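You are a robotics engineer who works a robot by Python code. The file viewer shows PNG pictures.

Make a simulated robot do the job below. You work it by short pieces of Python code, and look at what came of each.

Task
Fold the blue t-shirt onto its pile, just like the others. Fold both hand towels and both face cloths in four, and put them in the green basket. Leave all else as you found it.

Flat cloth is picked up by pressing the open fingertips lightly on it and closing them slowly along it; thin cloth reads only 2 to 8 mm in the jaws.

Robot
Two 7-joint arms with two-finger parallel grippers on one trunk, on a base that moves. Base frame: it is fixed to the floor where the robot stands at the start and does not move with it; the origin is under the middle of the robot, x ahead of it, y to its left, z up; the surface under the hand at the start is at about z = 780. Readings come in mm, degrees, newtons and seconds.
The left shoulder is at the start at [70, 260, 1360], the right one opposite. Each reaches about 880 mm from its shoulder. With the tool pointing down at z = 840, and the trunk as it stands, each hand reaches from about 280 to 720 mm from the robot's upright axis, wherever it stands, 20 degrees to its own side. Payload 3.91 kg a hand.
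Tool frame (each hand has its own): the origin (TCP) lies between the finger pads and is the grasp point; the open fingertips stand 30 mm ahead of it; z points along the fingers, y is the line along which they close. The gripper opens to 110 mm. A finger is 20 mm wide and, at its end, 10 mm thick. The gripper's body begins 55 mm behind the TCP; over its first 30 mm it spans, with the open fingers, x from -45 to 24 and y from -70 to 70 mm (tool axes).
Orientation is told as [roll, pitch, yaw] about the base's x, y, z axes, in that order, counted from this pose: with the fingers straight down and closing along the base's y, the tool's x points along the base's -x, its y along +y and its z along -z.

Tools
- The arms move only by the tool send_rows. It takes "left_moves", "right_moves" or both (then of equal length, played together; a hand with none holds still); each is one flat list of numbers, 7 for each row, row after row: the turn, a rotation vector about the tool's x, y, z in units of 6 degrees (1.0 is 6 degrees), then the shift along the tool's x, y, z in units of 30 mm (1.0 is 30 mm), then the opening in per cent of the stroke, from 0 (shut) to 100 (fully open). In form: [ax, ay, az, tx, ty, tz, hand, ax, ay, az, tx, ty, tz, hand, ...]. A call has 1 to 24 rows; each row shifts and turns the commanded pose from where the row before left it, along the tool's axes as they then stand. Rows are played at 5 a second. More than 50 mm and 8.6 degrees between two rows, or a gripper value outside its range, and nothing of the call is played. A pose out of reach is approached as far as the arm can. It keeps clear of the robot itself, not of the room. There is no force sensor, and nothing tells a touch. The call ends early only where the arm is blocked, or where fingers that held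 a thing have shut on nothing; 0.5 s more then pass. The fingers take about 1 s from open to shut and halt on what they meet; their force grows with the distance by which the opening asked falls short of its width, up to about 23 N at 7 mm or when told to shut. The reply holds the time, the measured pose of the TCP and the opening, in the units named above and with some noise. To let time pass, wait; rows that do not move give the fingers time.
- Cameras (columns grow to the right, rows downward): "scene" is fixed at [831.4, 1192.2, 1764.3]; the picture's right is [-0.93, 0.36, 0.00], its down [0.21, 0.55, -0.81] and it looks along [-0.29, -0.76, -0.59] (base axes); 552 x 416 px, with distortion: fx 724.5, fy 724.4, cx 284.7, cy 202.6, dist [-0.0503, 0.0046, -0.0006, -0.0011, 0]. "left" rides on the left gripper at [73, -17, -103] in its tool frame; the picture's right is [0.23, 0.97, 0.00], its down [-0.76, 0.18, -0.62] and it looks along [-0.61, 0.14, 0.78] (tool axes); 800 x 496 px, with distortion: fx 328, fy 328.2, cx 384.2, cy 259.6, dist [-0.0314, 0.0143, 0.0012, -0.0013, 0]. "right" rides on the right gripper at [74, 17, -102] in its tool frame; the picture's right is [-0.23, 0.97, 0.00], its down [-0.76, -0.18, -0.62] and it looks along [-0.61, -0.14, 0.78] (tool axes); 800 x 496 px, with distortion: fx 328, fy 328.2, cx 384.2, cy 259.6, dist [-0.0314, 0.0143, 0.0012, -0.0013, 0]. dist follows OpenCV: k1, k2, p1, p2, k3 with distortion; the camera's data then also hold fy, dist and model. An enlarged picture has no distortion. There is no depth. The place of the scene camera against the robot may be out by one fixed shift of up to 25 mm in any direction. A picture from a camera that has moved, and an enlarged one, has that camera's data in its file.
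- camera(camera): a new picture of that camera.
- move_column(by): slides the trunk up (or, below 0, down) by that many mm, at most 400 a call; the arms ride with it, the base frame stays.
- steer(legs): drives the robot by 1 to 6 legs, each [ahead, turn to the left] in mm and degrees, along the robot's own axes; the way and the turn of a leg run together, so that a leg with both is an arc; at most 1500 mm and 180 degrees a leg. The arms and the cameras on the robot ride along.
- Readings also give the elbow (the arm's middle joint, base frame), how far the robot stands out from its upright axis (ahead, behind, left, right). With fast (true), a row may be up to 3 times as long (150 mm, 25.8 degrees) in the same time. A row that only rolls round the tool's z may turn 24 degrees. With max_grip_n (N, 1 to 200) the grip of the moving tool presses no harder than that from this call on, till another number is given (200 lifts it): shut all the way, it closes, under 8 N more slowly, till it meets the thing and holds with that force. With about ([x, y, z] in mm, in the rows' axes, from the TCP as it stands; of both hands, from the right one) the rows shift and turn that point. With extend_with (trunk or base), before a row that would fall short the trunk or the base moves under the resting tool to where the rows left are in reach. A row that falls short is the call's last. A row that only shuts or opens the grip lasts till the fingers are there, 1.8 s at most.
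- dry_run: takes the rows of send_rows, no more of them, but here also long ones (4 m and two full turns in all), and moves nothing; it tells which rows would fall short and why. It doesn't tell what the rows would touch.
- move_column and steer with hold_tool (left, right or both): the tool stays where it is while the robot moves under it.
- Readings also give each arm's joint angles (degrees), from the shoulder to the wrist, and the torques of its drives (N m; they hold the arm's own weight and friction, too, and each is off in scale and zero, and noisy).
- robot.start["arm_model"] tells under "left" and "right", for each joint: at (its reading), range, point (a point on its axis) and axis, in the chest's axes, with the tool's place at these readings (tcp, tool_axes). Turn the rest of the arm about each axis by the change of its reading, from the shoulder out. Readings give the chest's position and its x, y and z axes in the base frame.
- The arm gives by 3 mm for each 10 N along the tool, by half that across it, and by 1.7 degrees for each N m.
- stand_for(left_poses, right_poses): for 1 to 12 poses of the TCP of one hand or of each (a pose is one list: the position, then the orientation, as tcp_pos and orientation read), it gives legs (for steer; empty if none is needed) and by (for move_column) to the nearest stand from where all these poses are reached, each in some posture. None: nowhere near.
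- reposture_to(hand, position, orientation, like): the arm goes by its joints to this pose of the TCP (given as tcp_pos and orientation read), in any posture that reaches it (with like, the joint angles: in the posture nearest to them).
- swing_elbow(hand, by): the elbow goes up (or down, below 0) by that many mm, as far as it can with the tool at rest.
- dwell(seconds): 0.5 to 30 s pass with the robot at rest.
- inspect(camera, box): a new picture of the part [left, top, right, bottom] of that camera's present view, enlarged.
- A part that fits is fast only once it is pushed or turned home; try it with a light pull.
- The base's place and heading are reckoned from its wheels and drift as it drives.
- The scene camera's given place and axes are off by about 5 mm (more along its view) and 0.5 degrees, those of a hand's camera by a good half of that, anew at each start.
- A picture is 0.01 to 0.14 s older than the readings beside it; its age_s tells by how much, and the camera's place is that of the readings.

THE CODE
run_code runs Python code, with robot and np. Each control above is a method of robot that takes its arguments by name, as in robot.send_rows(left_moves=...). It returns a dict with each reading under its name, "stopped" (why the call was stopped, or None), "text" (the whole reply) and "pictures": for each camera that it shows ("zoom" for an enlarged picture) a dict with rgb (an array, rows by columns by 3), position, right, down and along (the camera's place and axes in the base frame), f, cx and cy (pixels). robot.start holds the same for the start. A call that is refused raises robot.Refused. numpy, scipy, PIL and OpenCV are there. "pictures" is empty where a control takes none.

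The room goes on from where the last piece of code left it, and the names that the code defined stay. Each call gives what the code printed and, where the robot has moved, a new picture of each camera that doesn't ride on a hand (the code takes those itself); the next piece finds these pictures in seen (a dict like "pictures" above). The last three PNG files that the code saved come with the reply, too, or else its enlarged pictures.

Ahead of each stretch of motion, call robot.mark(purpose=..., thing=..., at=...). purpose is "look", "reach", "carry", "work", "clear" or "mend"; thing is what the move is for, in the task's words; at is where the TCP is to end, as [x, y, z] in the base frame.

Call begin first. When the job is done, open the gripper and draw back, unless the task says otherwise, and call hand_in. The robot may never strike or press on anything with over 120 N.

Request:
begin()

```text
The code runs in /workdir/runs/start0.
t: 0.0
left_tcp_pos: [451.6, 72.2, 910.6]
left_orientation: [0.0, -0.1, 0.0]
left_opening: 110.2
left_joint angles: [14.2, -5.7, -27.3, 98.7, 3.6, -114.0, 24.5]
left_joint torques: [11.97, -8.02, -1.02, 5.97, -0.08, -0.23, 0.23]
left_elbow: [189.0, 208.0, 1003.0]
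right_tcp_pos: [500.9, -386.9, 970.1]
right_orientation: [0.0, 0.0, 0.0]
right_opening: 110.2
right_joint angles: [82.1, 49.8, -103.5, 94.3, -70.9, -6.5, 134.1]
right_joint torques: [19.44, 1.26, 7.52, -0.83, 0.25, 0.19, 0.0]
right_elbow: [334.0, -530.0, 1316.0]
trunk travel left (down, up): [-870.0, 70.0]
robot x, y, heading: [-0.1, 0.6, -0.0]
stands out: [560.0, 280.0, 320.0, 610.0]
chest position: [0.2, -0.3, 1360.1]
chest axes: [[1.0, 0.0, -0.0002], [0.0, 1.0, 0.0002], [0.0002, -0.0002, 1.0]]
at 0 s; pictures: scene
```

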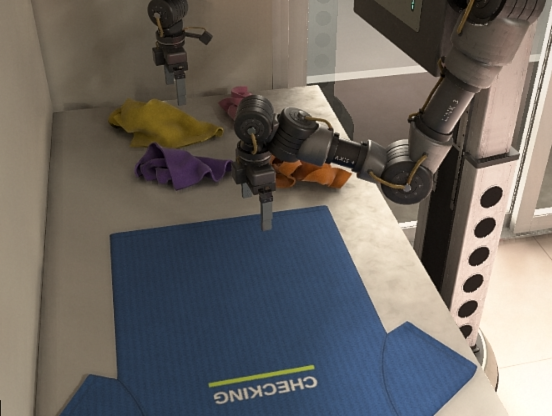

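```python
from PIL import Image
def save(p,name):
    Image.fromarray(np.asarray(p['rgb']).astype('uint8')).save(name)
for c in ['scene','left','right']:
    r=robot.camera(camera=c)
    p=r['pictures'][c]
    save(p,c+'.png')
    print({k:v for k,v in p.items() if k!='rgb'})
print(robot.start.keys())
print(robot.start['arm_model'])
print(r['text'])
```

```text
{'position': array([ 831.4, 1192.2, 1764.3]), 'right': array([-0.9348,  0.3551,  0.    ]), 'down': array([ 0.2083,  0.5485, -0.8098]), 'along': array([-0.2876, -0.757 , -0.5867]), 'f': 724.5, 'cx': 284.7, 'cy': 202.6, 'fy': 724.4, 'dist': array([-0.0503,  0.0046, -0.0006, -0.0011,  0.    ]), 'model': 'radial', 'age_s': 0.027}
{'position': array([ 377.7,   54.3, 1012.7]), 'right': array([-2.272e-01,  9.739e-01,  2.000e-04]), 'down': array([0.7609, 0.1774, 0.6242]), 'along': array([ 0.6078,  0.1421, -0.7812]), 'f': 328.0, 'cx': 384.2, 'cy': 259.6, 'fy': 328.2, 'dist': array([-0.0314,  0.0143,  0.0012, -0.0013,  0.    ]), 'model': 'radial', 'age_s': 0.021}
{'position': array([ 427.9, -370.9, 1074. ]), 'right': array([ 2.278e-01,  9.737e-01, -2.000e-04]), 'down': array([ 0.7615, -0.1781,  0.6232]), 'along': array([ 0.6068, -0.1422, -0.7821]), 'f': 328.0, 'cx': 384.2, 'cy': 259.6, 'fy': 328.2, 'dist': array([-0.0314,  0.0143,  0.0012, -0.0013,  0.    ]), 'model': 'radial', 'age_s': 0.042}
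dict_keys(['stopped', 'text', 't', 'left_tcp_pos', 'left_orientation', 'left_opening', 'left_joint angles', 'left_joint torques', 'left_elbow', 'right_tcp_pos', 'right_orientation', 'right_opening', 'right_joint angles', 'right_joint torques', 'right_elbow', 'trunk travel left (down, up)', 'robot x, y, heading', 'stands out', 'chest position', 'chest axes', 'pictures', 'arm_model'])
{'left': {'at': [14.23, -5.75, -27.29, 98.7, 3.63, -113.96, 24.49], 'range': [[-66.0, 170.0], [-23.0, 147.0], [-147.0, 147.0], [2.0, 144.0], [-84.0, 84.0], [-115.0, 115.0], [-172.0, 172.0]], 'point': [[69.8, 188.1, 0.0], [69.8, 260.4, 0.0], [97.6, 249.0, -109.4], [188.8, 208.3, -356.7], [386.7, 102.0, -290.8], [451.1, 72.6, -259.2], [451.2, 72.6, -314.2]], 'axis': [[0.0, -1.0, 0.0002], [0.9693, 0.0, 0.246], [-0.2448, 0.1003, 0.9644], [-0.4663, -0.8842, -0.0264], [-0.3706, 0.1682, 0.9134], [-0.4146, -0.91, -0.0006], [-0.0012, -0.0001, 1.0]], 'slides': [False, False, False, False, False, False, False], 'tcp': [451.3, 72.6, -449.2], 'tool_axes': [[-1.0, 0.0001, -0.0012], [0.0001, 1.0, 0.0001], [0.0012, 0.0001, -1.0]]}, 'right': {'at': [82.11, 49.77, -103.46, 94.32, -70.94, -6.51, 134.1], 'range': [[-66.0, 170.0], [-23.0, 147.0], [-147.0, 147.0], [2.0, 144.0], [-84.0, 84.0], [-115.0, 115.0], [-172.0, 172.0]], 'point': [[69.8, -187.5, 0.1], [69.8, -259.9, 0.1], [142.4, -346.6, -9.9], [333.7, -529.3, -43.6], [506.7, -392.8, -122.6], [500.6, -386.5, -199.6], [500.6, -386.5, -254.6]], 'axis': [[0.0, -1.0, 0.0002], [-0.1371, -0.0002, -0.9906], [0.6398, -0.7635, -0.0884], [0.3094, 0.1505, 0.9389], [0.6909, -0.714, -0.1132], [0.7186, 0.6954, -0.0004], [-0.0002, -0.0004, -1.0]], 'slides': [False, False, False, False, False, False, False], 'tcp': [500.6, -386.5, -389.6], 'tool_axes': [[-1.0, 0.0007, 0.0002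], [0.0007, 1.0, -0.0004], [-0.0002, -0.0004, -1.0]]}}
taken
at 0 s; pictures: scene.png, left.png, right.png
```

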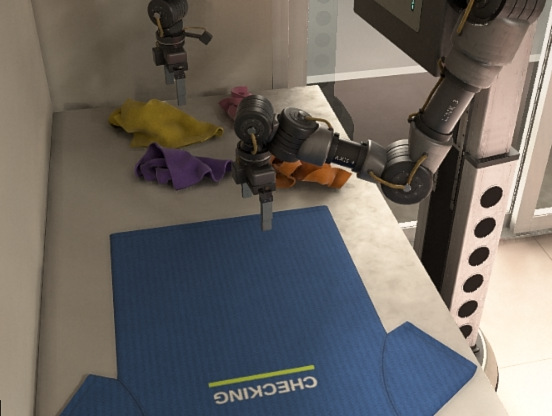

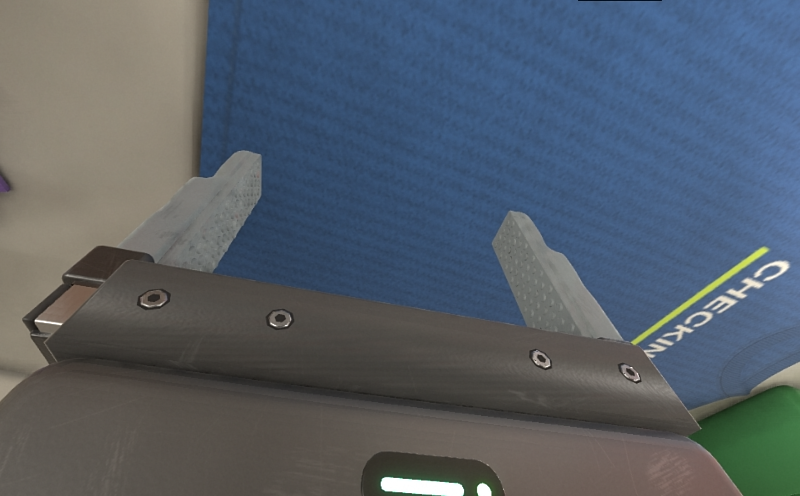

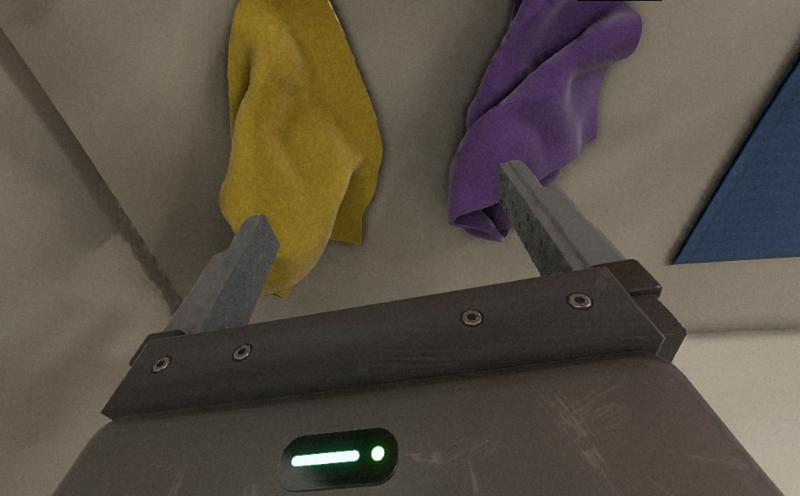

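```python
import cv2
from scipy.spatial.transform import Rotation as Rot
np.set_printoptions(precision=1,suppress=True,linewidth=160)
def Kd(p):
    K=np.array([[p['f'],0,p['cx']],[0,p.get('fy',p['f']),p['cy']],[0,0,1.]])
    d=np.array(p['dist'],float) if 'dist' in p and p['dist'] is not None else np.zeros(5)
    return K,d
def Rc(p): return np.array([p['right'],p['down'],p['along']],float)
def ray(p,u,v):
    K,d=Kd(p)
    n=cv2.undistortPoints(np.array([[[u,v]]],float),K,d)[0,0]
    r=Rc(p).T@np.array([n[0],n[1],1.])
    return np.array(p['position'],float),r/np.linalg.norm(r)
def bp(p,u,v,z=780):
    o,r=ray(p,u,v)
    return o+r*(z-o[2])/r[2]
def proj(p,P):
    P=np.asarray(P,float).reshape(-1,3)
    K,d=Kd(p)
    c=(P-np.array(p['position']))@Rc(p).T
    zz=np.where(c[:,2]>1e-3,c[:,2],np.nan)
    x=c[:,0]/zz;y=c[:,1]/zz
    r2=x*x+y*y
    k=1+d[0]*r2+d[1]*r2*r2+d[4]*r2**3
    xd=x*k+2*d[2]*x*y+d[3]*(r2+2*x*x)
    yd=y*k+d[2]*(r2+2*y*y)+2*d[3]*x*y
    return np.stack([K[0,0]*xd+K[0,2],K[1,1]*yd+K[1,2]],1)
def ortho(p,xr=(200,1000),yr=(-800,1000),z=780,s=1.0,grid=100):
    # top view: up = +x, left = +y ; s px per mm
    H=int((xr[1]-xr[0])*s);W=int((yr[1]-yr[0])*s)
    X=xr[1]-(np.arange(H)+.5)/s;Y=yr[1]-(np.arange(W)+.5)/s
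    XX,YY=np.meshgrid(X,Y,indexing='ij')
    uv=proj(p,np.stack([XX.ravel(),YY.ravel(),np.full(XX.size,z)],1))
    uv=np.nan_to_num(uv,nan=-10).astype('float32')
    im=cv2.remap(np.asarray(p['rgb']).astype('uint8'),uv[:,0].reshape(H,W),uv[:,1].reshape(H,W),cv2.INTER_CUBIC)
    if grid:
        ov=im.copy()
        for x in range(int(np.ceil(xr[0]/grid)*grid),int(xr[1])+1,grid):
            r=int((xr[1]-x)*s);cv2.line(ov,(0,r),(W,r),(255,255,255),1)
        for y in range(int(np.ceil(yr[0]/grid)*grid),int(yr[1])+1,grid):
            c=int((yr[1]-y)*s);cv2.line(ov,(c,0),(c,H),(255,255,255),1)
        im=cv2.addWeighted(im,.75,ov,.25,0)
        for x in range(int(np.ceil(xr[0]/grid)*grid),int(xr[1])+1,grid):
            r=int((xr[1]-x)*s);cv2.putText(im,str(x),(2,r-2),cv2.FONT_HERSHEY_SIMPLEX,.4,(255,255,0),1)
        for y in range(int(np.ceil(yr[0]/grid)*grid),int(yr[1])+1,grid):
            c=int((yr[1]-y)*s);cv2.putText(im,str(y),(c+2,12),cv2.FONT_HERSHEY_SIMPLEX,.4,(0,255,255),1)
    return im
def sv(im,name): Image.fromarray(im).save(name)
def cam(c):
    return robot.camera(camera=c)['pictures'][c]
def zoom(c,box):
    return robot.inspect(camera=c,box=box)['pictures']['zoom']
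S0=cam('scene');L0=cam('left');R0=cam('right')
sv(ortho(S0,(100,1100),(-900,800),s=0.8),'o.png')
z=zoom('scene',[90,60,370,220]);save(z,'z.png');print(z['rgb'].shape,{k:v for k,v in z.items() if k!='rgb'})
for nm,(u,v) in dict(hem_far=(110,235),hem_near=(328,206),tabfar=(53,112),tabnear=(319,86),pit_near=(388,333),pit_far=(119,378),sl1=(407,321),sl2=(477,367),edge=(510,416)).items():
    print(nm,bp(S0,u,v))
```

```text
(417, 552, 3) {'position': array([ 831.4, 1192.2, 1764.3]), 'right': array([-0.9,  0.4,  0. ]), 'down': array([ 0.2,  0.5, -0.8]), 'along': array([-0.3, -0.8, -0.6]), 'f': 1422.9, 'cx': 383.9, 'cy': 332.0, 'age_s': 0.027}
hem_far [ 748.7 -100.4  780. ]
hem_near [260.5 -29.9 780. ]
tabfar [ 804.2 -715.7  780. ]
tabnear [  42.8 -595.5  780. ]
pit_near [316.1 376.9 780. ]
pit_far [803.7 306.9 780. ]
sl1 [268. 362. 780.]
sl2 [206.5 507.9 780. ]
edge [213.7 619.1 780. ]
at 0 s; pictures: o.png, z.png
```

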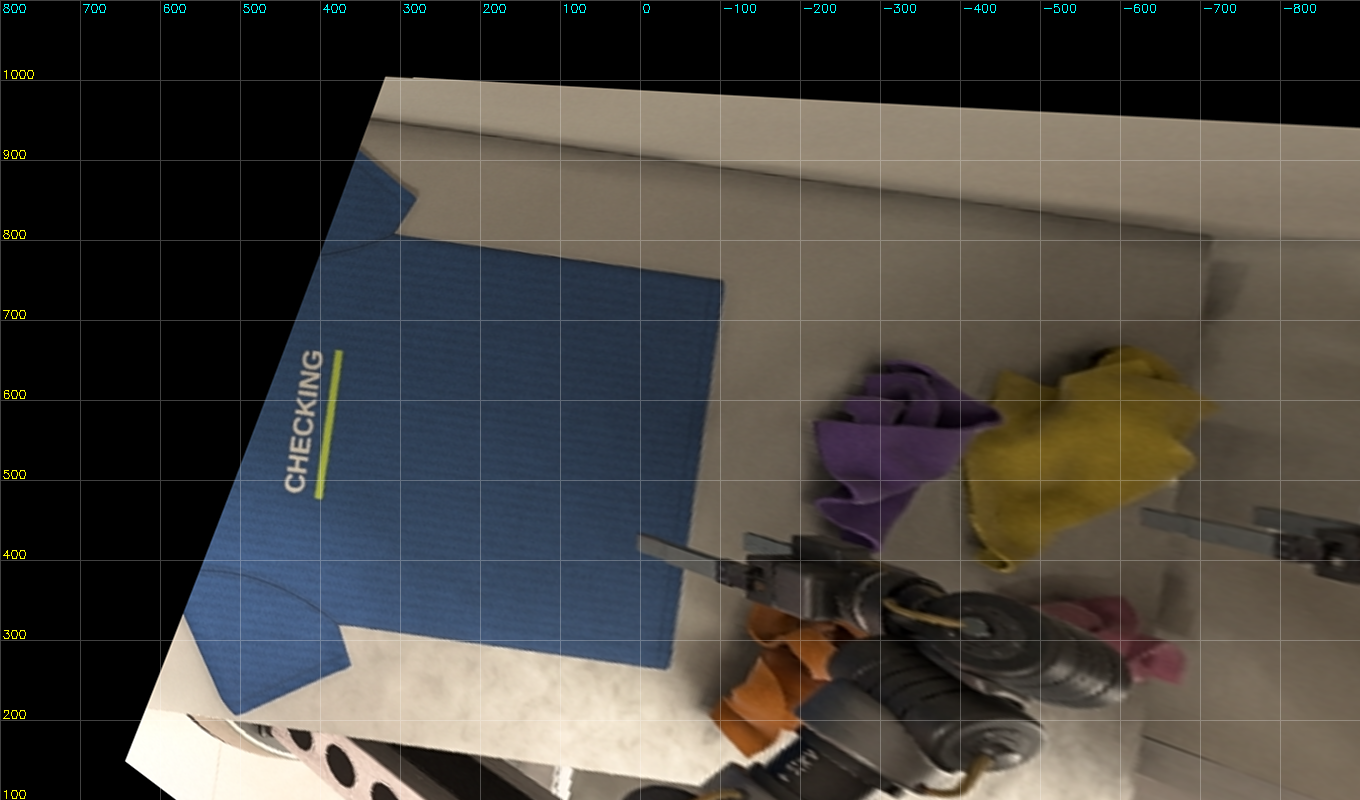

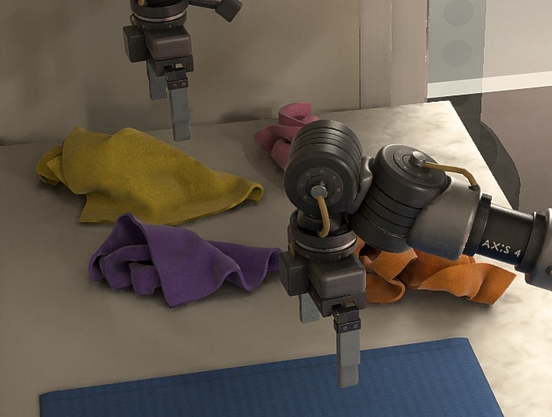

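```python
sv(ortho(L0,(100,1200),(-400,1400),s=0.7),'o.png')
sv(ortho(R0,(100,1100),(-900,300),s=0.8),'o2.png')
z=zoom('left',[600,220,800,496]);save(z,'z.png')
```

```text
at 0 s; pictures: o.png, o2.png, z.png
```

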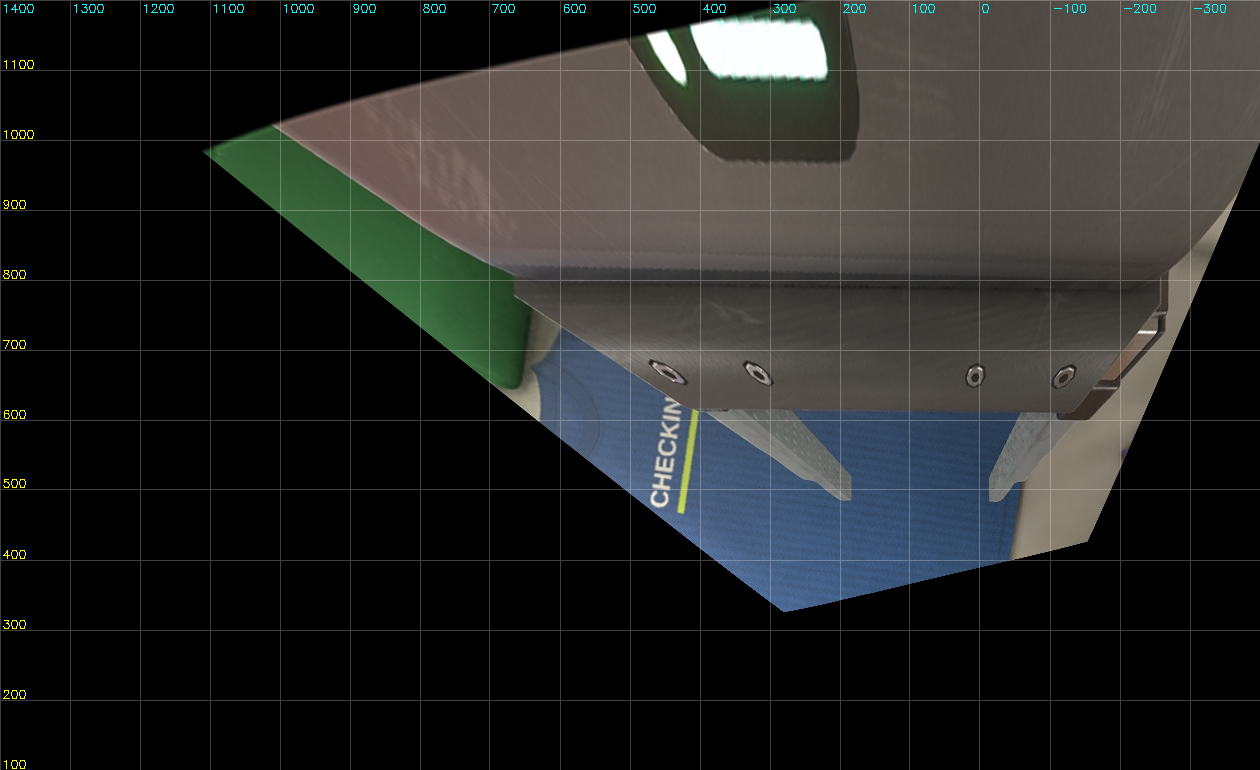

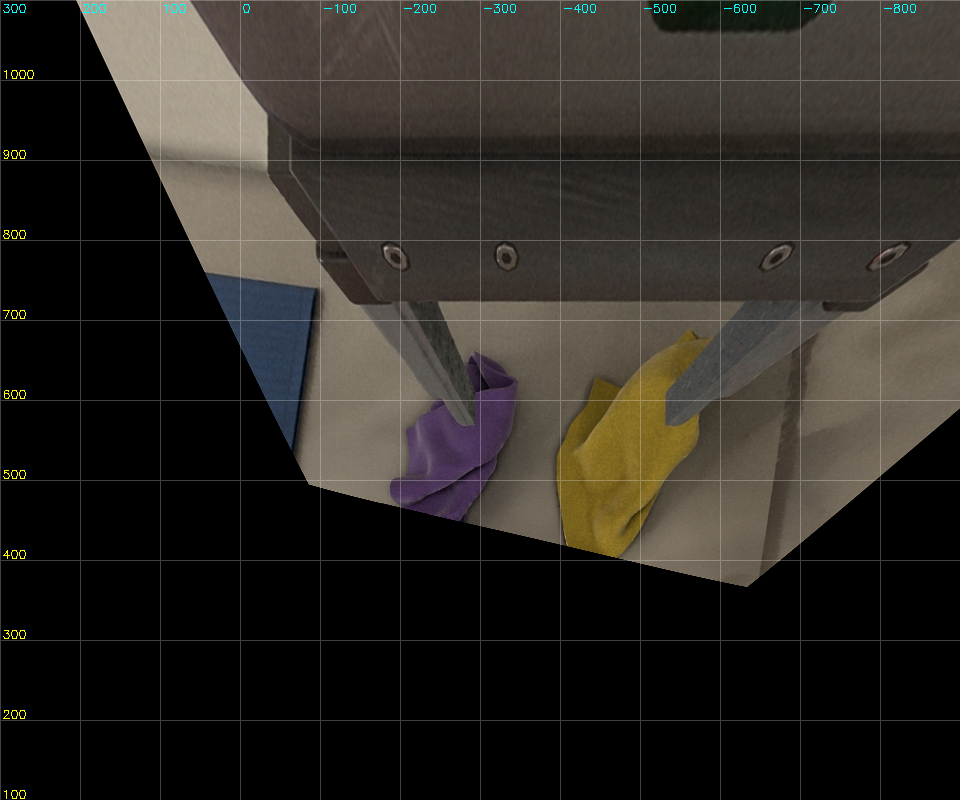

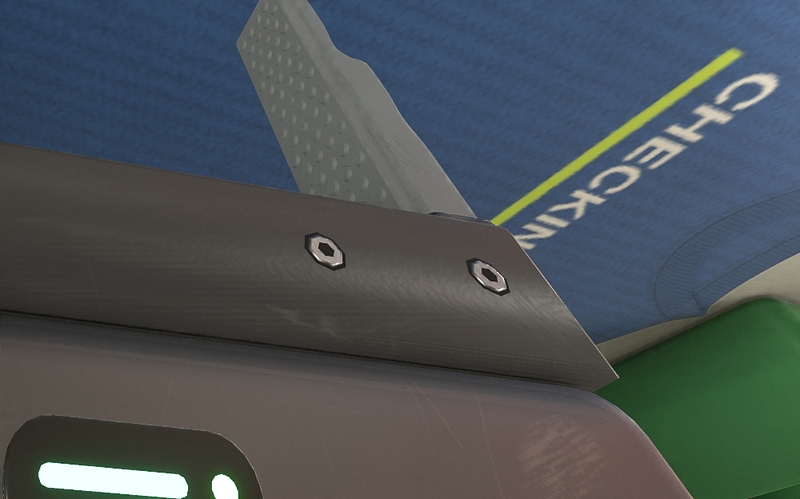

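```python
from scipy.spatial.transform import Slerp
R0M=np.diag([-1.,1,-1])
def ori2R(o): return Rot.from_euler('xyz',o,degrees=True).as_matrix()@R0M
def R2ori(R): return Rot.from_matrix(R@R0M.T).as_euler('xyz',degrees=True)
ST={'last':robot.start}
CMD={}
def sync(r=None,hands=('left','right')):
    r=r or ST['last']
    for h in hands:
        g=CMD[h][2] if h in CMD else 100.
        CMD[h]=[np.array(r[h+'_tcp_pos'],float),ori2R(r[h+'_orientation']),g]
sync()
def toR(o):
    o=np.asarray(o,float)
    return o if o.shape==(3,3) else ori2R(o)
def rows_from(h,poses,start=None):
    p,R,g=start or CMD[h]; out=[]
    for (q,Q,gg) in poses:
        a=Rot.from_matrix(R.T@Q).as_rotvec(degrees=True)/6
        t=R.T@(q-p)/30
        out+=[*map(float,a),*map(float,t),float(np.clip(gg,0,100))]
        p,R=q,Q
    return out
def seg_n(a,b,step=45,ast=8):
    d=np.linalg.norm(b[0]-a[0]);an=np.degrees(Rot.from_matrix(a[1].T@b[1]).magnitude())
    return max(1,int(np.ceil(max(d/step,an/ast))))
def interp(a,b,n):
    sl=Slerp([0,1],Rot.from_matrix([a[1],b[1]]))
    return [[a[0]+(b[0]-a[0])*k/n,sl(k/n).as_matrix(),a[2]+(b[2]-a[2])*k/n] for k in range(1,n+1)]
def W(p,o=None,g=None): return (p,o,g)
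def fill(h,wps):
    cur=CMD[h];out=[]
    for w in wps:
        p,o,g=w
        cur=[cur[0] if p is None else np.array(p,float),cur[1] if o is None else toR(o),cur[2] if g is None else float(g)]
        out.append(cur)
    return out
def plan(left=None,right=None,step=45,ast=8):
    hs={h:fill(h,w) for h,w in (('left',left),('right',right)) if w}
    n=len(next(iter(hs.values())))
    assert all(len(v)==n for v in hs.values())
    out={h:[] for h in hs};cur={h:CMD[h] for h in hs}
    for i in range(n):
        st=step[i] if isinstance(step,(list,tuple)) else step
        m=max(seg_n(cur[h],hs[h][i],st,ast) for h in hs)
        for h in hs:
            out[h]+=interp(cur[h],hs[h][i],m);cur[h]=hs[h][i]
    return out
def show(r):
    for h in ('left','right'):
        print(' ',h,r[h+'_tcp_pos'],r[h+'_orientation'],'open',r[h+'_opening'],'q',r[h+'_joint angles'],'elb',r[h+'_elbow'])
    print('  t',r['t'],'base',r['robot x, y, heading'],'chest',r['chest position'],'stopped:',r['stopped'])
def play(P,quiet=False,**kw):
    n=len(next(iter(P.values())));nc=int(np.ceil(n/24));sz=int(np.ceil(n/nc))
    for i in range(0,n,sz):
        args={h+'_moves':rows_from(h,P[h][i:i+sz]) for h in P}
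        r=robot.send_rows(**args,**kw);ST['last']=r
        for h in P: CMD[h]=list(P[h][i:i+sz][-1])
        if r['stopped']:
            print('STOPPED',r['text']);sync(r,tuple(P));show(r);return r
    if not quiet: show(r)
    for h in P:
        e=np.array(r[h+'_tcp_pos'])-CMD[h][0]
        if np.linalg.norm(e)>2.5: print('  err',h,e)
    return r
def go(left=None,right=None,step=45,ast=8,**kw): return play(plan(left,right,step,ast),**kw)
def dry(left=None,right=None):
    args={h+'_moves':rows_from(h,fill(h,w)) for h,w in (('left',left),('right',right)) if w}
    r=robot.dry_run(**args);print(r['text']);return r
r=dry(left=[W([450,200,1050],[0,0,15]),W([420,560,1200],[0,0,50])])
print(r.keys())
```

```text
left hand would fall short: row 1, 2 (row 1: joint 6 at its end (1 is at the shoulder); short by 180.0 mm and 14.0 degrees; another posture of the arm reaches the last pose; with extend_with the robot looks for a place from which the rows are in reach)
dict_keys(['stopped', 'text', 'left hand would fall short', 'pictures'])
at 0 s; pictures: scene
```

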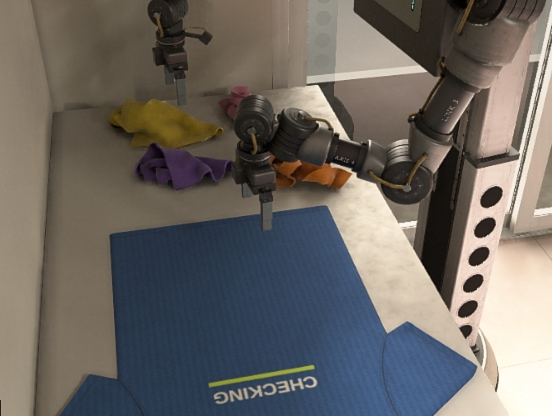

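```python
from scipy.optimize import least_squares
AM=robot.start['arm_model']
def rodr(a,t):
    K=np.array([[0,-a[2],a[1]],[a[2],0,-a[0]],[-a[1],a[0],0]])
    return np.eye(3)+np.sin(t)*K+(1-np.cos(t))*K@K
MD={h:dict(at=np.array(AM[h]['at']),pt=np.array(AM[h]['point']),ax=np.array(AM[h]['axis'])/np.linalg.norm(AM[h]['axis'],axis=1)[:,None],rg=np.array(AM[h]['range']),tcp=np.array(AM[h]['tcp']),R=np.array(AM[h]['tool_axes']).T) for h in AM}
def chest(r=None):
    r=r or ST['last']
    return np.array(r['chest position'],float),np.array(r['chest axes'],float).T
def fk(h,q,ch=None,full=False):
    m=MD[h];cp,cR=ch or chest()
    R=cR.copy();t=cp.copy();pts=[];axs=[]
    for i in range(7):
        pts.append(R@m['pt'][i]+t);axs.append(R@m['ax'][i])
        Ri=rodr(m['ax'][i],np.radians(q[i]-m['at'][i]))
        t=t+R@(m['pt'][i]-Ri@m['pt'][i]);R=R@Ri
    if full: return R@m['tcp']+t,R@m['R'],np.array(pts),np.array(axs)
    return R@m['tcp']+t,R@m['R']
def ik(h,p,R,q0,ch=None,it=60,margin=0,center=0.0):
    m=MD[h];q=np.array(q0,float);lo=m['rg'][:,0]+margin;hi=m['rg'][:,1]-margin
    for k in range(it):
        pp,RR,pts,axs=fk(h,q,ch,True)
        e=np.r_[p-pp,200*Rot.from_matrix(R@RR.T).as_rotvec()]
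        if np.linalg.norm(e)<0.2 and (center==0 or k>10): break
        J=np.vstack([np.cross(axs,pp-pts).T,200*axs.T])
        n=np.linalg.norm(e)
        if n>80:e=e*80/n
        w=np.ones(7)
        for _ in range(3):
            Jw=J*w
            Ji=Jw.T@np.linalg.inv(Jw@Jw.T+25*np.eye(6))
            dq=np.degrees(Ji@e)*w
            if center:
                u=(q-(lo+hi)/2)/((hi-lo)/2)
                dq+=(np.eye(7)-Ji@Jw)@(-center*u**5*w)*w
            bad=((q+dq>hi)&(q>=hi-1e-6))|((q+dq<lo)&(q<=lo+1e-6))
            if not bad.any():break
            w[bad]=0
        q=np.clip(q+dq,lo,hi)
    pp,RR=fk(h,q,ch)
    return q,np.linalg.norm(np.r_[p-pp,200*Rot.from_matrix(R@RR.T).as_rotvec()])
def marg(h,q): 
    rg=MD[h]['rg'];return np.minimum(q-rg[:,0],rg[:,1]-q).min()
def allik(h,p,o,ch=None,n=40,seed=0):
    rng=np.random.default_rng(seed);rg=MD[h]['rg'];out=[]
    for i in range(n):
        q,e=ik(h,np.array(p,float),toR(o),rng.uniform(rg[:,0],rg[:,1]),ch,it=80)
        if e<1: out.append(q)
    return out
def qnow(h): return np.array(ST['last'][h+'_joint angles'],float)
for h in ('left','right'): print(fk(h,qnow(h))[0])
for p,o in (([420,560,1200],[0,0,50]),([450,300,810],[0,0,0]),([750,300,810],[0,0,0])):
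    print(p,o)
    for q in sorted(allik('left',p,o),key=lambda q:q[2]):
        print('  ',q,fk('left',q,full=True)[2][3],round(marg('left',q)))
```

```text
[451.1  72.9 910.5]
[ 500.6 -387.1  970.1]
[420, 560, 1200] [0, 0, 50]
   [ 145.6   66.6 -147.   100.8  -82.7   18.1  165.1] [ 184.9  600.7 1482.2] 0
   [ 145.6   66.6 -147.   100.8  -82.7   18.1  165. ] [ 185.   600.6 1482.2] 0
   [-23.8 128.4   1.7 104.4 -55.   27.1 172. ] [ 193.3  556.2 1563.2] 0
   [-23.8 128.3   1.8 104.4 -55.2  27.1 172. ] [ 193.3  556.4 1562.9] 0
   [-23.8 128.2   2.  104.3 -55.3  27.  171.9] [ 193.1  556.7 1562.5] 0
   [-23.8 128.2   2.  104.3 -55.4  27.  171.9] [ 193.1  556.8 1562.5] 0
   [-24.7 124.3   8.1 103.6 -62.3  25.2 169.9] [ 188.6  570.  1544.5] 2
   [-26.1 121.2  13.6 102.9 -68.   23.5 168.5] [ 186.   579.9 1528.5] 4
   [-26.6 120.3  15.4 102.7 -69.6  23.  168.1] [ 185.6  582.5 1523.8] 4
   [-31.4 115.3  27.2 101.3 -79.   19.6 165.8] [ 184.5  596.2 1494.5] 5
   [ 108.5    4.6   91.2  100.6   83.8   17.6 -146. ] [ 425.4  321.6 1478.5] 0
   [ 109.2    4.6   92.1  100.8   82.7   18.1 -146.2] [ 424.1  321.5 1482.4] 1
   [ 110.1    4.6   93.2  101.    81.2   18.7 -146.5] [ 422.4  321.5 1487.1] 3
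   [ 111.2    4.7   94.6  101.3   79.4   19.4 -146.9] [ 420.2  321.7 1493. ] 5
   [ 113.8    4.8   98.1  102.    75.    21.1 -147.9] [ 414.3  322.6 1507.3] 9
   [ 123.7    6.9  110.8  104.1   57.5   26.5 -152.5] [ 385.8  334.2 1557.3] 19
   [ 140.4   16.3  134.1  106.7   21.3   32.4 -163.7] [ 313.9  388.  1621.4] 8
   [ 147.9   24.5  146.6  107.1   -0.1   33.3 -170.6] [ 271.2  432.8 1631.8] 0
   [ 148.1   24.8  147.   107.1   -0.7   33.3 -170.8] [ 269.9  434.3 1631.7] 0
[450, 300, 810] [0, 0, 0]
   [  81.3   25.4 -147.    90.7  -29.3   -8.5  154.7] [ 411.   407.1 1281.5] 0
   [  81.2   25.5 -146.8   90.6  -29.4   -8.5  154.6] [ 410.8  407.5 1281.2] 0
   [  74.1   32.5 -129.    89.3  -42.1  -12.9  145.9] [ 383.8  443.3 1250.3] 18
   [  73.3   33.  -127.5   89.1  -43.1  -13.3  145.3] [ 381.4  445.5 1247.3] 20
   [ 43.8  37.8 -70.2  83.6 -73.  -33.1 124.2] [ 296.7  469.1 1138.7] 11
   [ 41.3  37.2 -65.3  83.1 -75.2 -35.3 122.7] [ 290.   466.3 1129.5] 9
   [  15.2    9.1  -22.9   80.7   84.  -104.1  -63.5] [ 196.1  307.9 1005.3] 0
   [  15.2    9.1  -22.9   80.7   84.  -104.1  -63.5] [ 196.1  307.9 1005.3] 0
   [  9.7   6.1 -12.4  87.6  53.9 -99.9 -42.1] [163.7 293.6 993.8] 15
   [  6.7   3.1  -2.4  91.1  24.  -98.4 -21.8] [144.8 279.6 988.5] 17
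   [  75.5  -21.1  132.1   89.3   42.5  -13.  -157.8] [ 414.5  145.3 1249.5] 2
   [  81.3  -14.5  147.    90.5   30.8   -8.9 -165.6] [ 432.3  181.7 1278.3] 0
   [  81.3  -14.5  147.    90.5   30.8   -8.9 -165.6] [ 432.3  181.8 1278.2] 0
[750, 300, 810] [0, 0, 0]
at 0 s; pictures: none, as the robot has not moved
```

```python
def Rdn(yaw=0,tilt=0,az=None):
    # tool down, yawed; fingers tilted by `tilt` towards azimuth az (default: yaw)
    az=yaw if az is None else az
    a=np.radians(az);ax=np.array([np.sin(a),-np.cos(a),0])
    return rodr(ax,np.radians(tilt))@ori2R([0,0,yaw])
print(Rdn(0,30)[:,2])
def chz(dz,x=0,y=0,hd=0): return (np.array([x,y,1360.+dz]),rodr(np.array([0,0,1.]),np.radians(hd)))
def summ(h,p,R,ch=None,n=30):
    qs=allik(h,p,R,ch,n=n)
    fam={}
    for q in qs:
        k=('A' if abs(q[5])>65 else 'B')+('+' if q[2]>0 else '-')+('+' if q[4]>0 else '-')
        if k not in fam or marg(h,q)>marg(h,fam[k]): fam[k]=q
    for k,q in sorted(fam.items()): print('   ',k,q,fk(h,q,ch,full=True)[2][3],round(marg(h,q)))
for p,R in (([430,600,1200],Rdn(60,20)),([430,600,1100],Rdn(60,30)),([430,600,1100],Rdn(60,20))):
    print(p,R2ori(R));summ('left',p,R)
for dz in (0,-150,-300):
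  for p,R in (([300,300,810],Rdn()),([550,300,810],Rdn()),([750,300,810],Rdn()),([850,300,810],Rdn(0,35)),([550,300,1100],Rdn())):
    print(dz,p,R2ori(R));summ('left',p,R,chz(dz))
```

```text
[ 0.5  0.  -0.9]
[430, 600, 1200] [  0. -20.  60.]
    B++ [ 121.1    2.5  108.7  111.7   48.5    5.  -147.5] [ 397.8  305.7 1546. ] 24
    B+- [ 147.7   22.5  145.8  113.3   -5.     9.3 -161.4] [ 274.9  420.7 1636.4] 1
    B-- [ -21.6  133.8   -7.7  111.9  -45.9    5.4 -172. ] [ 194.1  536.2 1589.2] 0
[430, 600, 1100] [  0. -30.  60.]
    B++ [ 111.4    4.1  122.6  116.4   33.5  -19.4 -144. ] [ 425.6  313.4 1481.8] 24
    B-- [ 129.5   71.4 -147.   114.2  -72.1  -26.7 -171.8] [ 191.8  613.4 1426.8] 0
[430, 600, 1100] [  0. -20.  60.]
    B++ [ 113.3    7.7  120.9  110.6   39.5   -6.  -146.1] [ 417.4  337.4 1492.1] 26
    B-- [ -42.3  144.9  -21.8  111.6  -14.7   -3.2 -162.9] [ 295.1  487.2 1564.8] 2
0 [300, 300, 810] [0. 0. 0.]
    A+- [   0.4  -21.9   52.5  110.4  -77.9 -103.8   23. ] [ 91.6 142.2 999.9] 1
    A-+ [-15.1   8.2  -8.9 113.4  37.6 -99.  -26.5] [  1.5 309.5 989.8] 16
    B++ [  71.7  -22.3  139.8  113.3   40.   -35.7 -172. ] [ 402.   135.2 1225.5] 0
    B-- [ 48.   48.1 -99.4 112.1 -58.4 -40.1 144.7] [ 270.9  521.8 1172.1] 26
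0 [550, 300, 810] [0. 0. 0.]
    A++ [ 28.4  -3.    0.4  59.8  58.1 -86.7 -57.1] [ 277.   241.  1042.5] 20
    B++ [  53.   -18.9   71.2   53.8   71.3  -30.2 -114. ] [ 369.3  165.4 1146.9] 4
    B-- [  69.2   25.6 -114.9   62.   -51.6   -1.9  130. ] [ 395.4  398.7 1222.5] 32
0 [750, 300, 810] [0. 0. 0.]
0 [850, 300, 810] [  0. -35.   0.]
0 [550, 300, 1100] [0. 0. 0.]
    B++ [ 118.1  -16.8  143.    99.3   42.9   20.2 -168.2] [ 405.5  168.9 1511.6] 4
    B-- [ 119.1   26.  -145.9   99.1  -45.1   19.7  157.9] [ 385.9  410.7 1506.8] 1
-150 [300, 300, 810] [0. 0. 0.]
    B++ [ 93.4 -20.  139.5 137.9  50.7 -31.  164.9] [ 432.9  149.7 1208.3] 3
-150 [550, 300, 810] [0. 0. 0.]
    B++ [ 100.3  -14.6  144.8   89.6   37.9   10.2 -165. ] [ 439.   182.4 1251.2] 2
    B-- [  87.3   33.5 -115.1   85.6  -63.4   -0.2  142.4] [ 399.7  446.1 1181.6] 21
-150 [750, 300, 810] [0. 0. 0.]
-150 [850, 300, 810] [  0. -35.   0.]
-150 [550, 300, 1100] [0. 0. 0.]
    B++ [ 135.1  -16.5  141.6   98.3   48.8   37.6 -165.7] [ 347.   171.5 1453.6] 5
    B+- [-56.4 147.   61.6  93.5 -79.7  27.1 146. ] [ 354.6  443.6 1381.6] 0
    B-- [ 131.1   29.  -133.5   96.   -65.8   32.8  150.3] [ 341.3  424.4 1418.5] 14
-300 [300, 300, 810] [0. 0. 0.]
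-300 [550, 300, 810] [0. 0. 0.]
    B++ [ 119.1  -17.2  142.2   99.5   44.1   21.  -167.9] [ 402.4  166.5 1216.9] 4
    B-- [ 120.3   26.1 -145.7   99.3  -45.7   20.6  157.9] [ 382.6  411.3 1213.2] 1
-300 [750, 300, 810] [0. 0. 0.]
    A+- [ 73.    3.4   1.4  26.5  -2.4 -99.5  -1.2] [440.  283.4 979.2] 15
    A-+ [ 79.4   0.6  -0.8  12.3  25.5 -91.9 -26. ] [ 447.4  263.9 1021.2] 10
-300 [850, 300, 810] [  0. -35.   0.]
    B++ [ 78.7  -2.8  30.3  13.5  33.8 -47.  -47.3] [ 446.4  257.5 1012.1] 12
    B-- [ 80.6   8.1 -26.3   7.6 -33.6 -43.1  38.3] [ 445.8  300.  1026.1] 6
-300 [550, 300, 1100] [0. 0. 0.]
    B++ [ 141.1  -14.   130.1   78.7   79.9   52.4 -141.3] [ 319.2  192.2 1337.9] 4
    B-- [ 146.5   17.5 -145.5   81.4  -69.9   56.4  136.8] [ 293.   357.7 1351.2] 2
at 0 s; pictures: none, as the robot has not moved
```

```python
for p,R in (([400,620,1180],Rdn(10,25,80)),([400,620,1150],Rdn(0,30,80)),([420,650,1150],Rdn(20,25,70)),([420,650,1120],Rdn(30,25,60))):
    print(p,R2ori(R));summ('left',p,R,n=60)
```

```text
[400, 620, 1180] [23.7 -8.3  8.3]
    B++ [135.4  12.7 133.8 115.6   7.2   3.8 153.2] [ 340.9  365.2 1604.4] 13
    B+- [139.2  16.5 139.3 115.6  -1.    3.9 151.2] [ 321.2  387.2 1614.8] 8
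    B-- [-25.  127.5  -0.5 113.4 -61.4  -2.5 137.4] [ 195.3  560.6 1555.4] 20
[400, 620, 1150] [29.6 -5.  -1.3]
    B++ [ 97.4  -3.6  93.9 115.7  58.1 -10.8 159.1] [ 446.6  267.  1407. ] 13
    B+- [-33.4 121.3  10.  114.9 -70.2 -13.3 131.1] [ 206.4  580.5 1511.2] 14
    B-- [-32.3 129.7  -1.  115.8 -57.9 -10.8 133.4] [ 225.2  551.6 1547.3] 17
[420, 650, 1150] [ 19.7 -15.8  17.3]
    B++ [133.3  20.5 136.7 109.2   6.8   1.  161.4] [ 338.2  412.2 1581.5] 10
    B+- [-28.1 119.    3.5 106.3 -60.8  -7.6 139.3] [ 184.7  589.9 1509.1] 23
    B-- [-28.1 124.7  -3.8 107.1 -52.4  -5.3 141.8] [ 198.   572.3 1534.1] 22
[420, 650, 1120] [ 13.1 -21.5  27.5]
    B++ [  89.5    6.4   88.   104.8   75.9  -19.2 -168.4] [ 442.6  332.8 1357.9] 4
    B+- [-28.  115.8   0.  107.2 -53.9 -11.8 148. ] [ 174.7  600.7 1490.9] 24
    B-- [-28.1 117.4  -2.  107.4 -51.6 -11.2 148.7] [ 178.9  596.4 1498.5] 23
at 0 s; pictures: none, as the robot has not moved
```

```python
qB={'left':np.array([75,35,-110,90,-60,-10,135.]),'right':np.array([75,35,-110,90,-60,-10,135.])}
for p,R in (([400,620,1080],Rdn(0,30,80)),([450,600,1100],Rdn(0,30,80)),([450,600,1130],Rdn(-20,35,80)),([450,650,1130],Rdn(-60,45,80)),([450,650,1200],Rdn(-90,55,70)),([480,600,1100],Rdn(0,20,80))):
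    q,e=ik('left',np.array(p,float),R,qB['left'],center=3,it=150)
    print(p,R2ori(R),q,round(e,1),round(marg('left',q)),fk('left',q,full=True)[2][3])
```

```text
[400, 620, 1080] [29.6 -5.  -1.3] [ 114.7   72.7 -132.   110.2  -84.   -26.5  128. ] 0.0 0 [ 200.7  614.5 1397.4]
[450, 600, 1100] [29.6 -5.  -1.3] [ 113.6   64.3 -129.9  104.1  -84.   -21.2  129.3] 0.0 0 [ 248.   590.7 1416.3]
[450, 600, 1130] [ 34.6   5.7 -18.2] [ 122.6   59.6 -140.8  107.8  -84.   -20.7  115.1] 0.0 0 [ 258.4  576.6 1452. ]
[450, 650, 1130] [ 32.7  32.8 -50.1] [ 120.8   60.5 -144.1  103.9  -84.   -31.    73.4] 0.0 0 [ 256.6  580.3 1442.3]
[450, 650, 1200] [ 26.   50.3 -77.6] [ 133.9   66.5 -147.   111.3  -84.   -41.4   40.6] 22.6 0 [ 207.7  600.4 1456.8]
[480, 600, 1100] [19.7 -3.4 -0.6] [ 106.4   65.  -116.6   91.7  -83.6  -12.7  116.1] 0.0 0 [ 251.5  591.2 1399.1]
at 0 s; pictures: none, as the robot has not moved
```

```python
p=np.array([480,590,1085.]);R=Rdn(0,24,80)
q,e=ik('left',p,R,np.array([110,50,-135,90,-60,-10,135.]),it=150);print(q,e,marg('left',q))
robot.mark(purpose='look',thing='pile of t-shirts and green basket',at=p.tolist())
r=robot.reposture_to(hand='left',position=p.tolist(),orientation=R2ori(R).tolist(),like=q.tolist());ST['last']=r;show(r);sync(r,('left',))
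L1=cam('left');save(L1,'left.png');sv(ortho(L1,(100,1200),(200,1800),s=0.8),'o.png');save(cam('scene'),'scene.png')
```

```text
[ 117.7   57.6 -142.1   97.1  -70.7  -10.7  125.7] 0.0068763886602499005 4.862535463157002
  left [479.6, 590.5, 1085.1] [23.5, -4.0, -1.1] open 110.2 q [116.7, 58.6, -139.7, 97.0, -72.2, -11.3, 124.8] elb [272.0, 573.0, 1435.0]
  right [501.0, -386.8, 970.0] [0.0, 0.0, 0.0] open 110.2 q [82.1, 49.8, -103.4, 94.3, -71.0, -6.5, 134.1] elb [334.0, -530.0, 1316.0]
  t 4.1 base [-0.1, 0.6, -0.0] chest [0.2, 0.1, 1359.6] stopped: None
at 4 s; pictures: scene, left.png, o.png, scene.png
```

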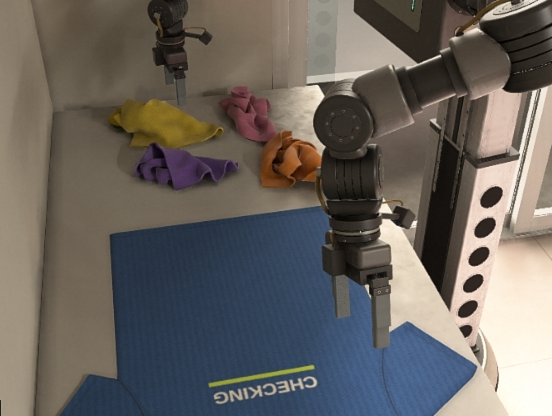

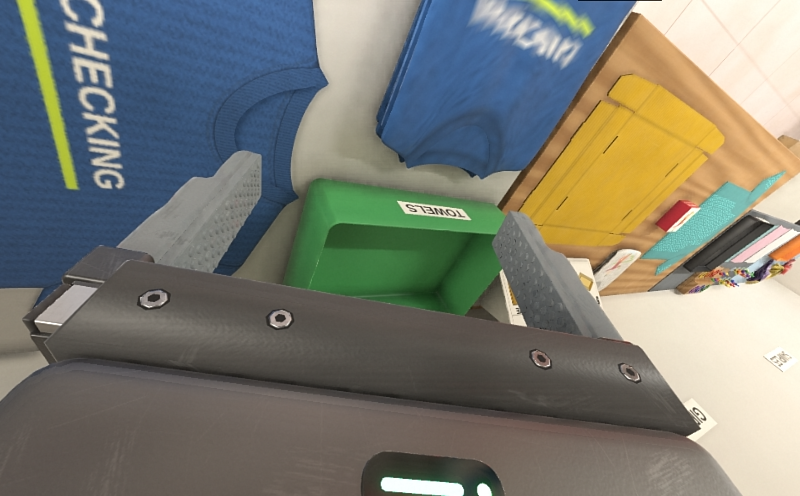

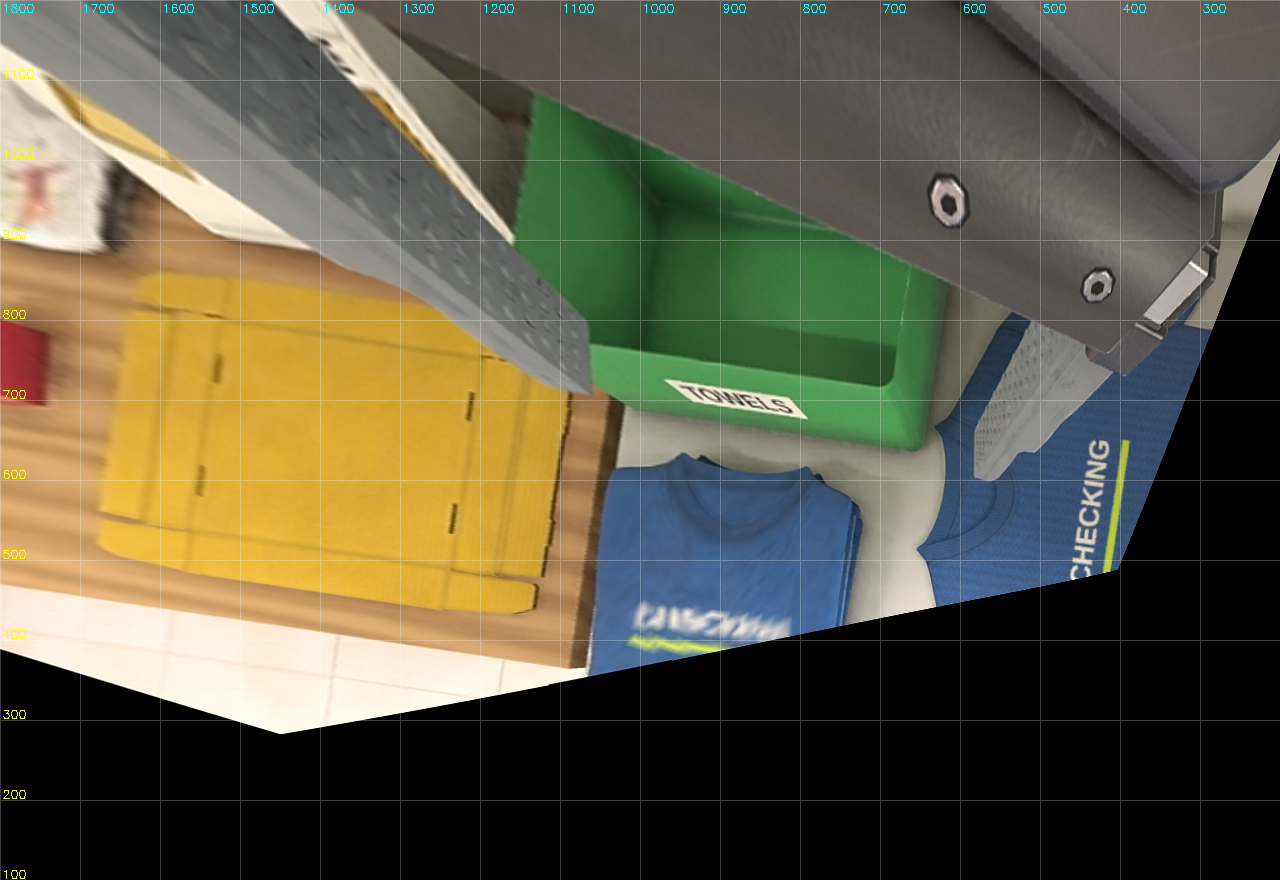

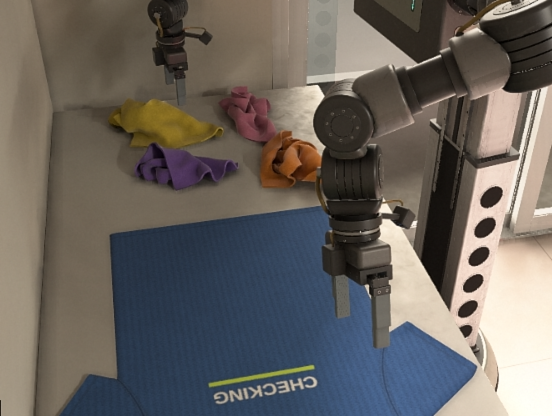

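```python
z=zoom('left',[350,0,650,200]);save(z,'z1.png')
z=zoom('left',[360,60,500,190]);save(z,'z2.png')
z=zoom('scene',[90,70,350,210]);save(z,'z3.png')
```

```text
at 4 s; pictures: z1.png, z2.png, z3.png
```

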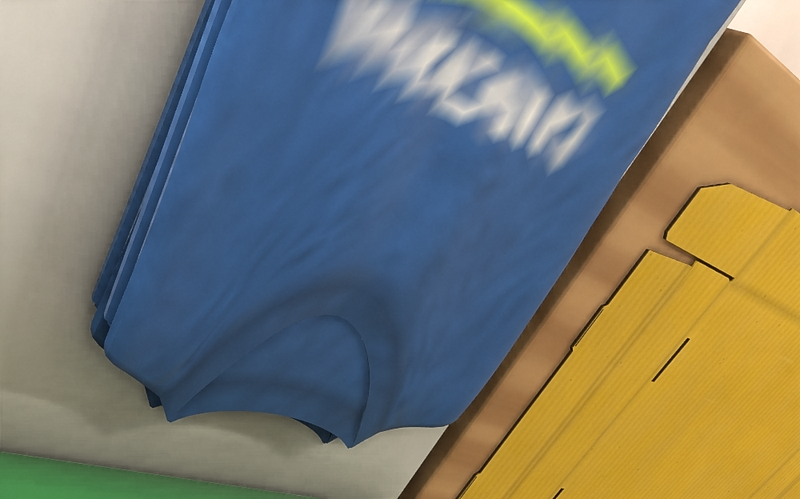

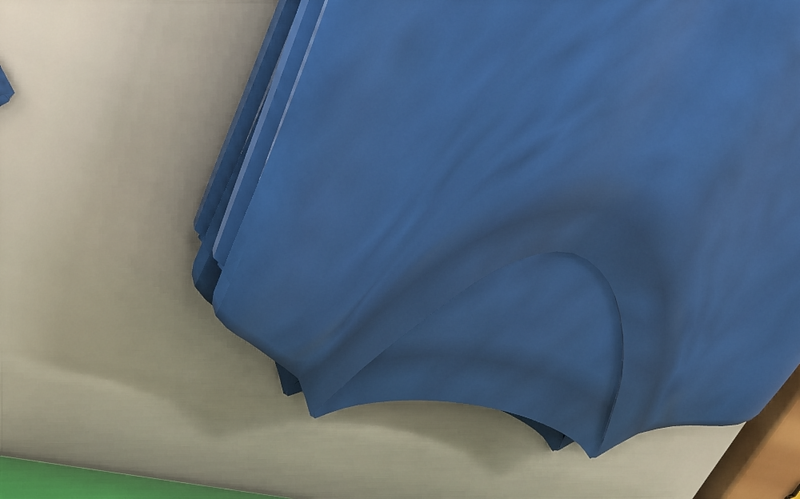

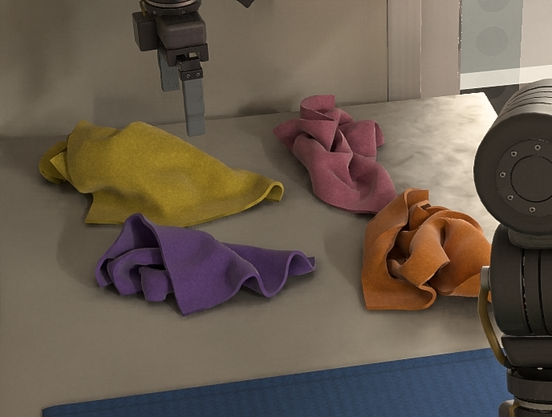

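```python
wp=[W([370,690,1060],Rdn(0,27,125))]
dry(left=wp)
q,e=ik('left',np.array(wp[0][0],float),wp[0][1],qnow('left'),it=150);print(q,e,marg('left',q))
pp=dict(L1);Rw=wp[0][1]
CAMT={'left':(np.array([73,-17,-103.]),None),'right':(np.array([74,17,-102.]),None)}
def camrel(h,pic,r):
    R=ori2R(r[h+'_orientation']);p=np.array(r[h+'_tcp_pos'])
    return R.T@(np.array(pic['position'])-p),Rc(pic)@R
CAMT['left']=camrel('left',L0,robot.start);CAMT['right']=camrel('right',R0,robot.start)
def vcam(h,p,R):
    R=toR(R);d=dict(L0 if h=='left' else R0);d['position']=np.array(p)+R@CAMT[h][0];M=CAMT[h][1]@R.T
    d['right'],d['down'],d['along']=M;return d
v=vcam('left',wp[0][0],Rw)
print(proj(v,[[230,780,800],[200,1080,800],[600,730,800],[620,1030,800],[206,520,780],[720,690,900],[760,1020,900]]))
```

```text
every row is in reach
[ 116.1   65.6 -147.    84.5  -79.2   -3.6  105.6] 0.18571922622194192 0.0
[[ 378.7   15.5]
 [ 576.4   58.6]
 [ 301.2  328.4]
 [ 468.6  316.9]
 [  -3.  -165.8]
 [ 279.4  463.3]
 [ 478.2  418.8]]
at 4 s; pictures: scene
```

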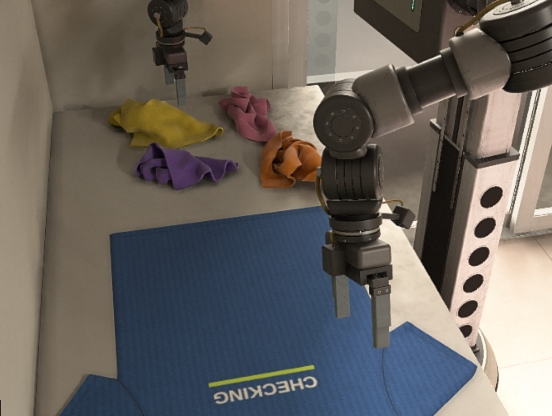

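```python
robot.mark(purpose='look',thing='pile of t-shirts',at=[370,690,1060])
go(left=wp)
L2=cam('left');save(L2,'left.png');sv(ortho(L2,(100,900),(400,1400),z=805,s=1.1),'o.png')
z=zoom('left',[280,0,620,300]);save(z,'z1.png')
```

```text
left [369.7, 689.0, 1060.5] [22.7, 15.1, 3.1] open 110.2 q [113.1, 67.4, -140.8, 84.0, -82.3, -5.9, 104.6] elb [230.0, 602.0, 1402.0]
  right [501.1, -387.4, 969.6] [0.0, 0.1, 0.0] open 110.2 q [82.1, 49.8, -103.4, 94.3, -71.0, -6.5, 134.0] elb [334.0, -530.0, 1316.0]
  t 5.5 base [-0.1, 0.6, -0.0] chest [0.5, -0.6, 1359.9] stopped: None
at 5 s; pictures: scene, left.png, o.png, z1.png
```

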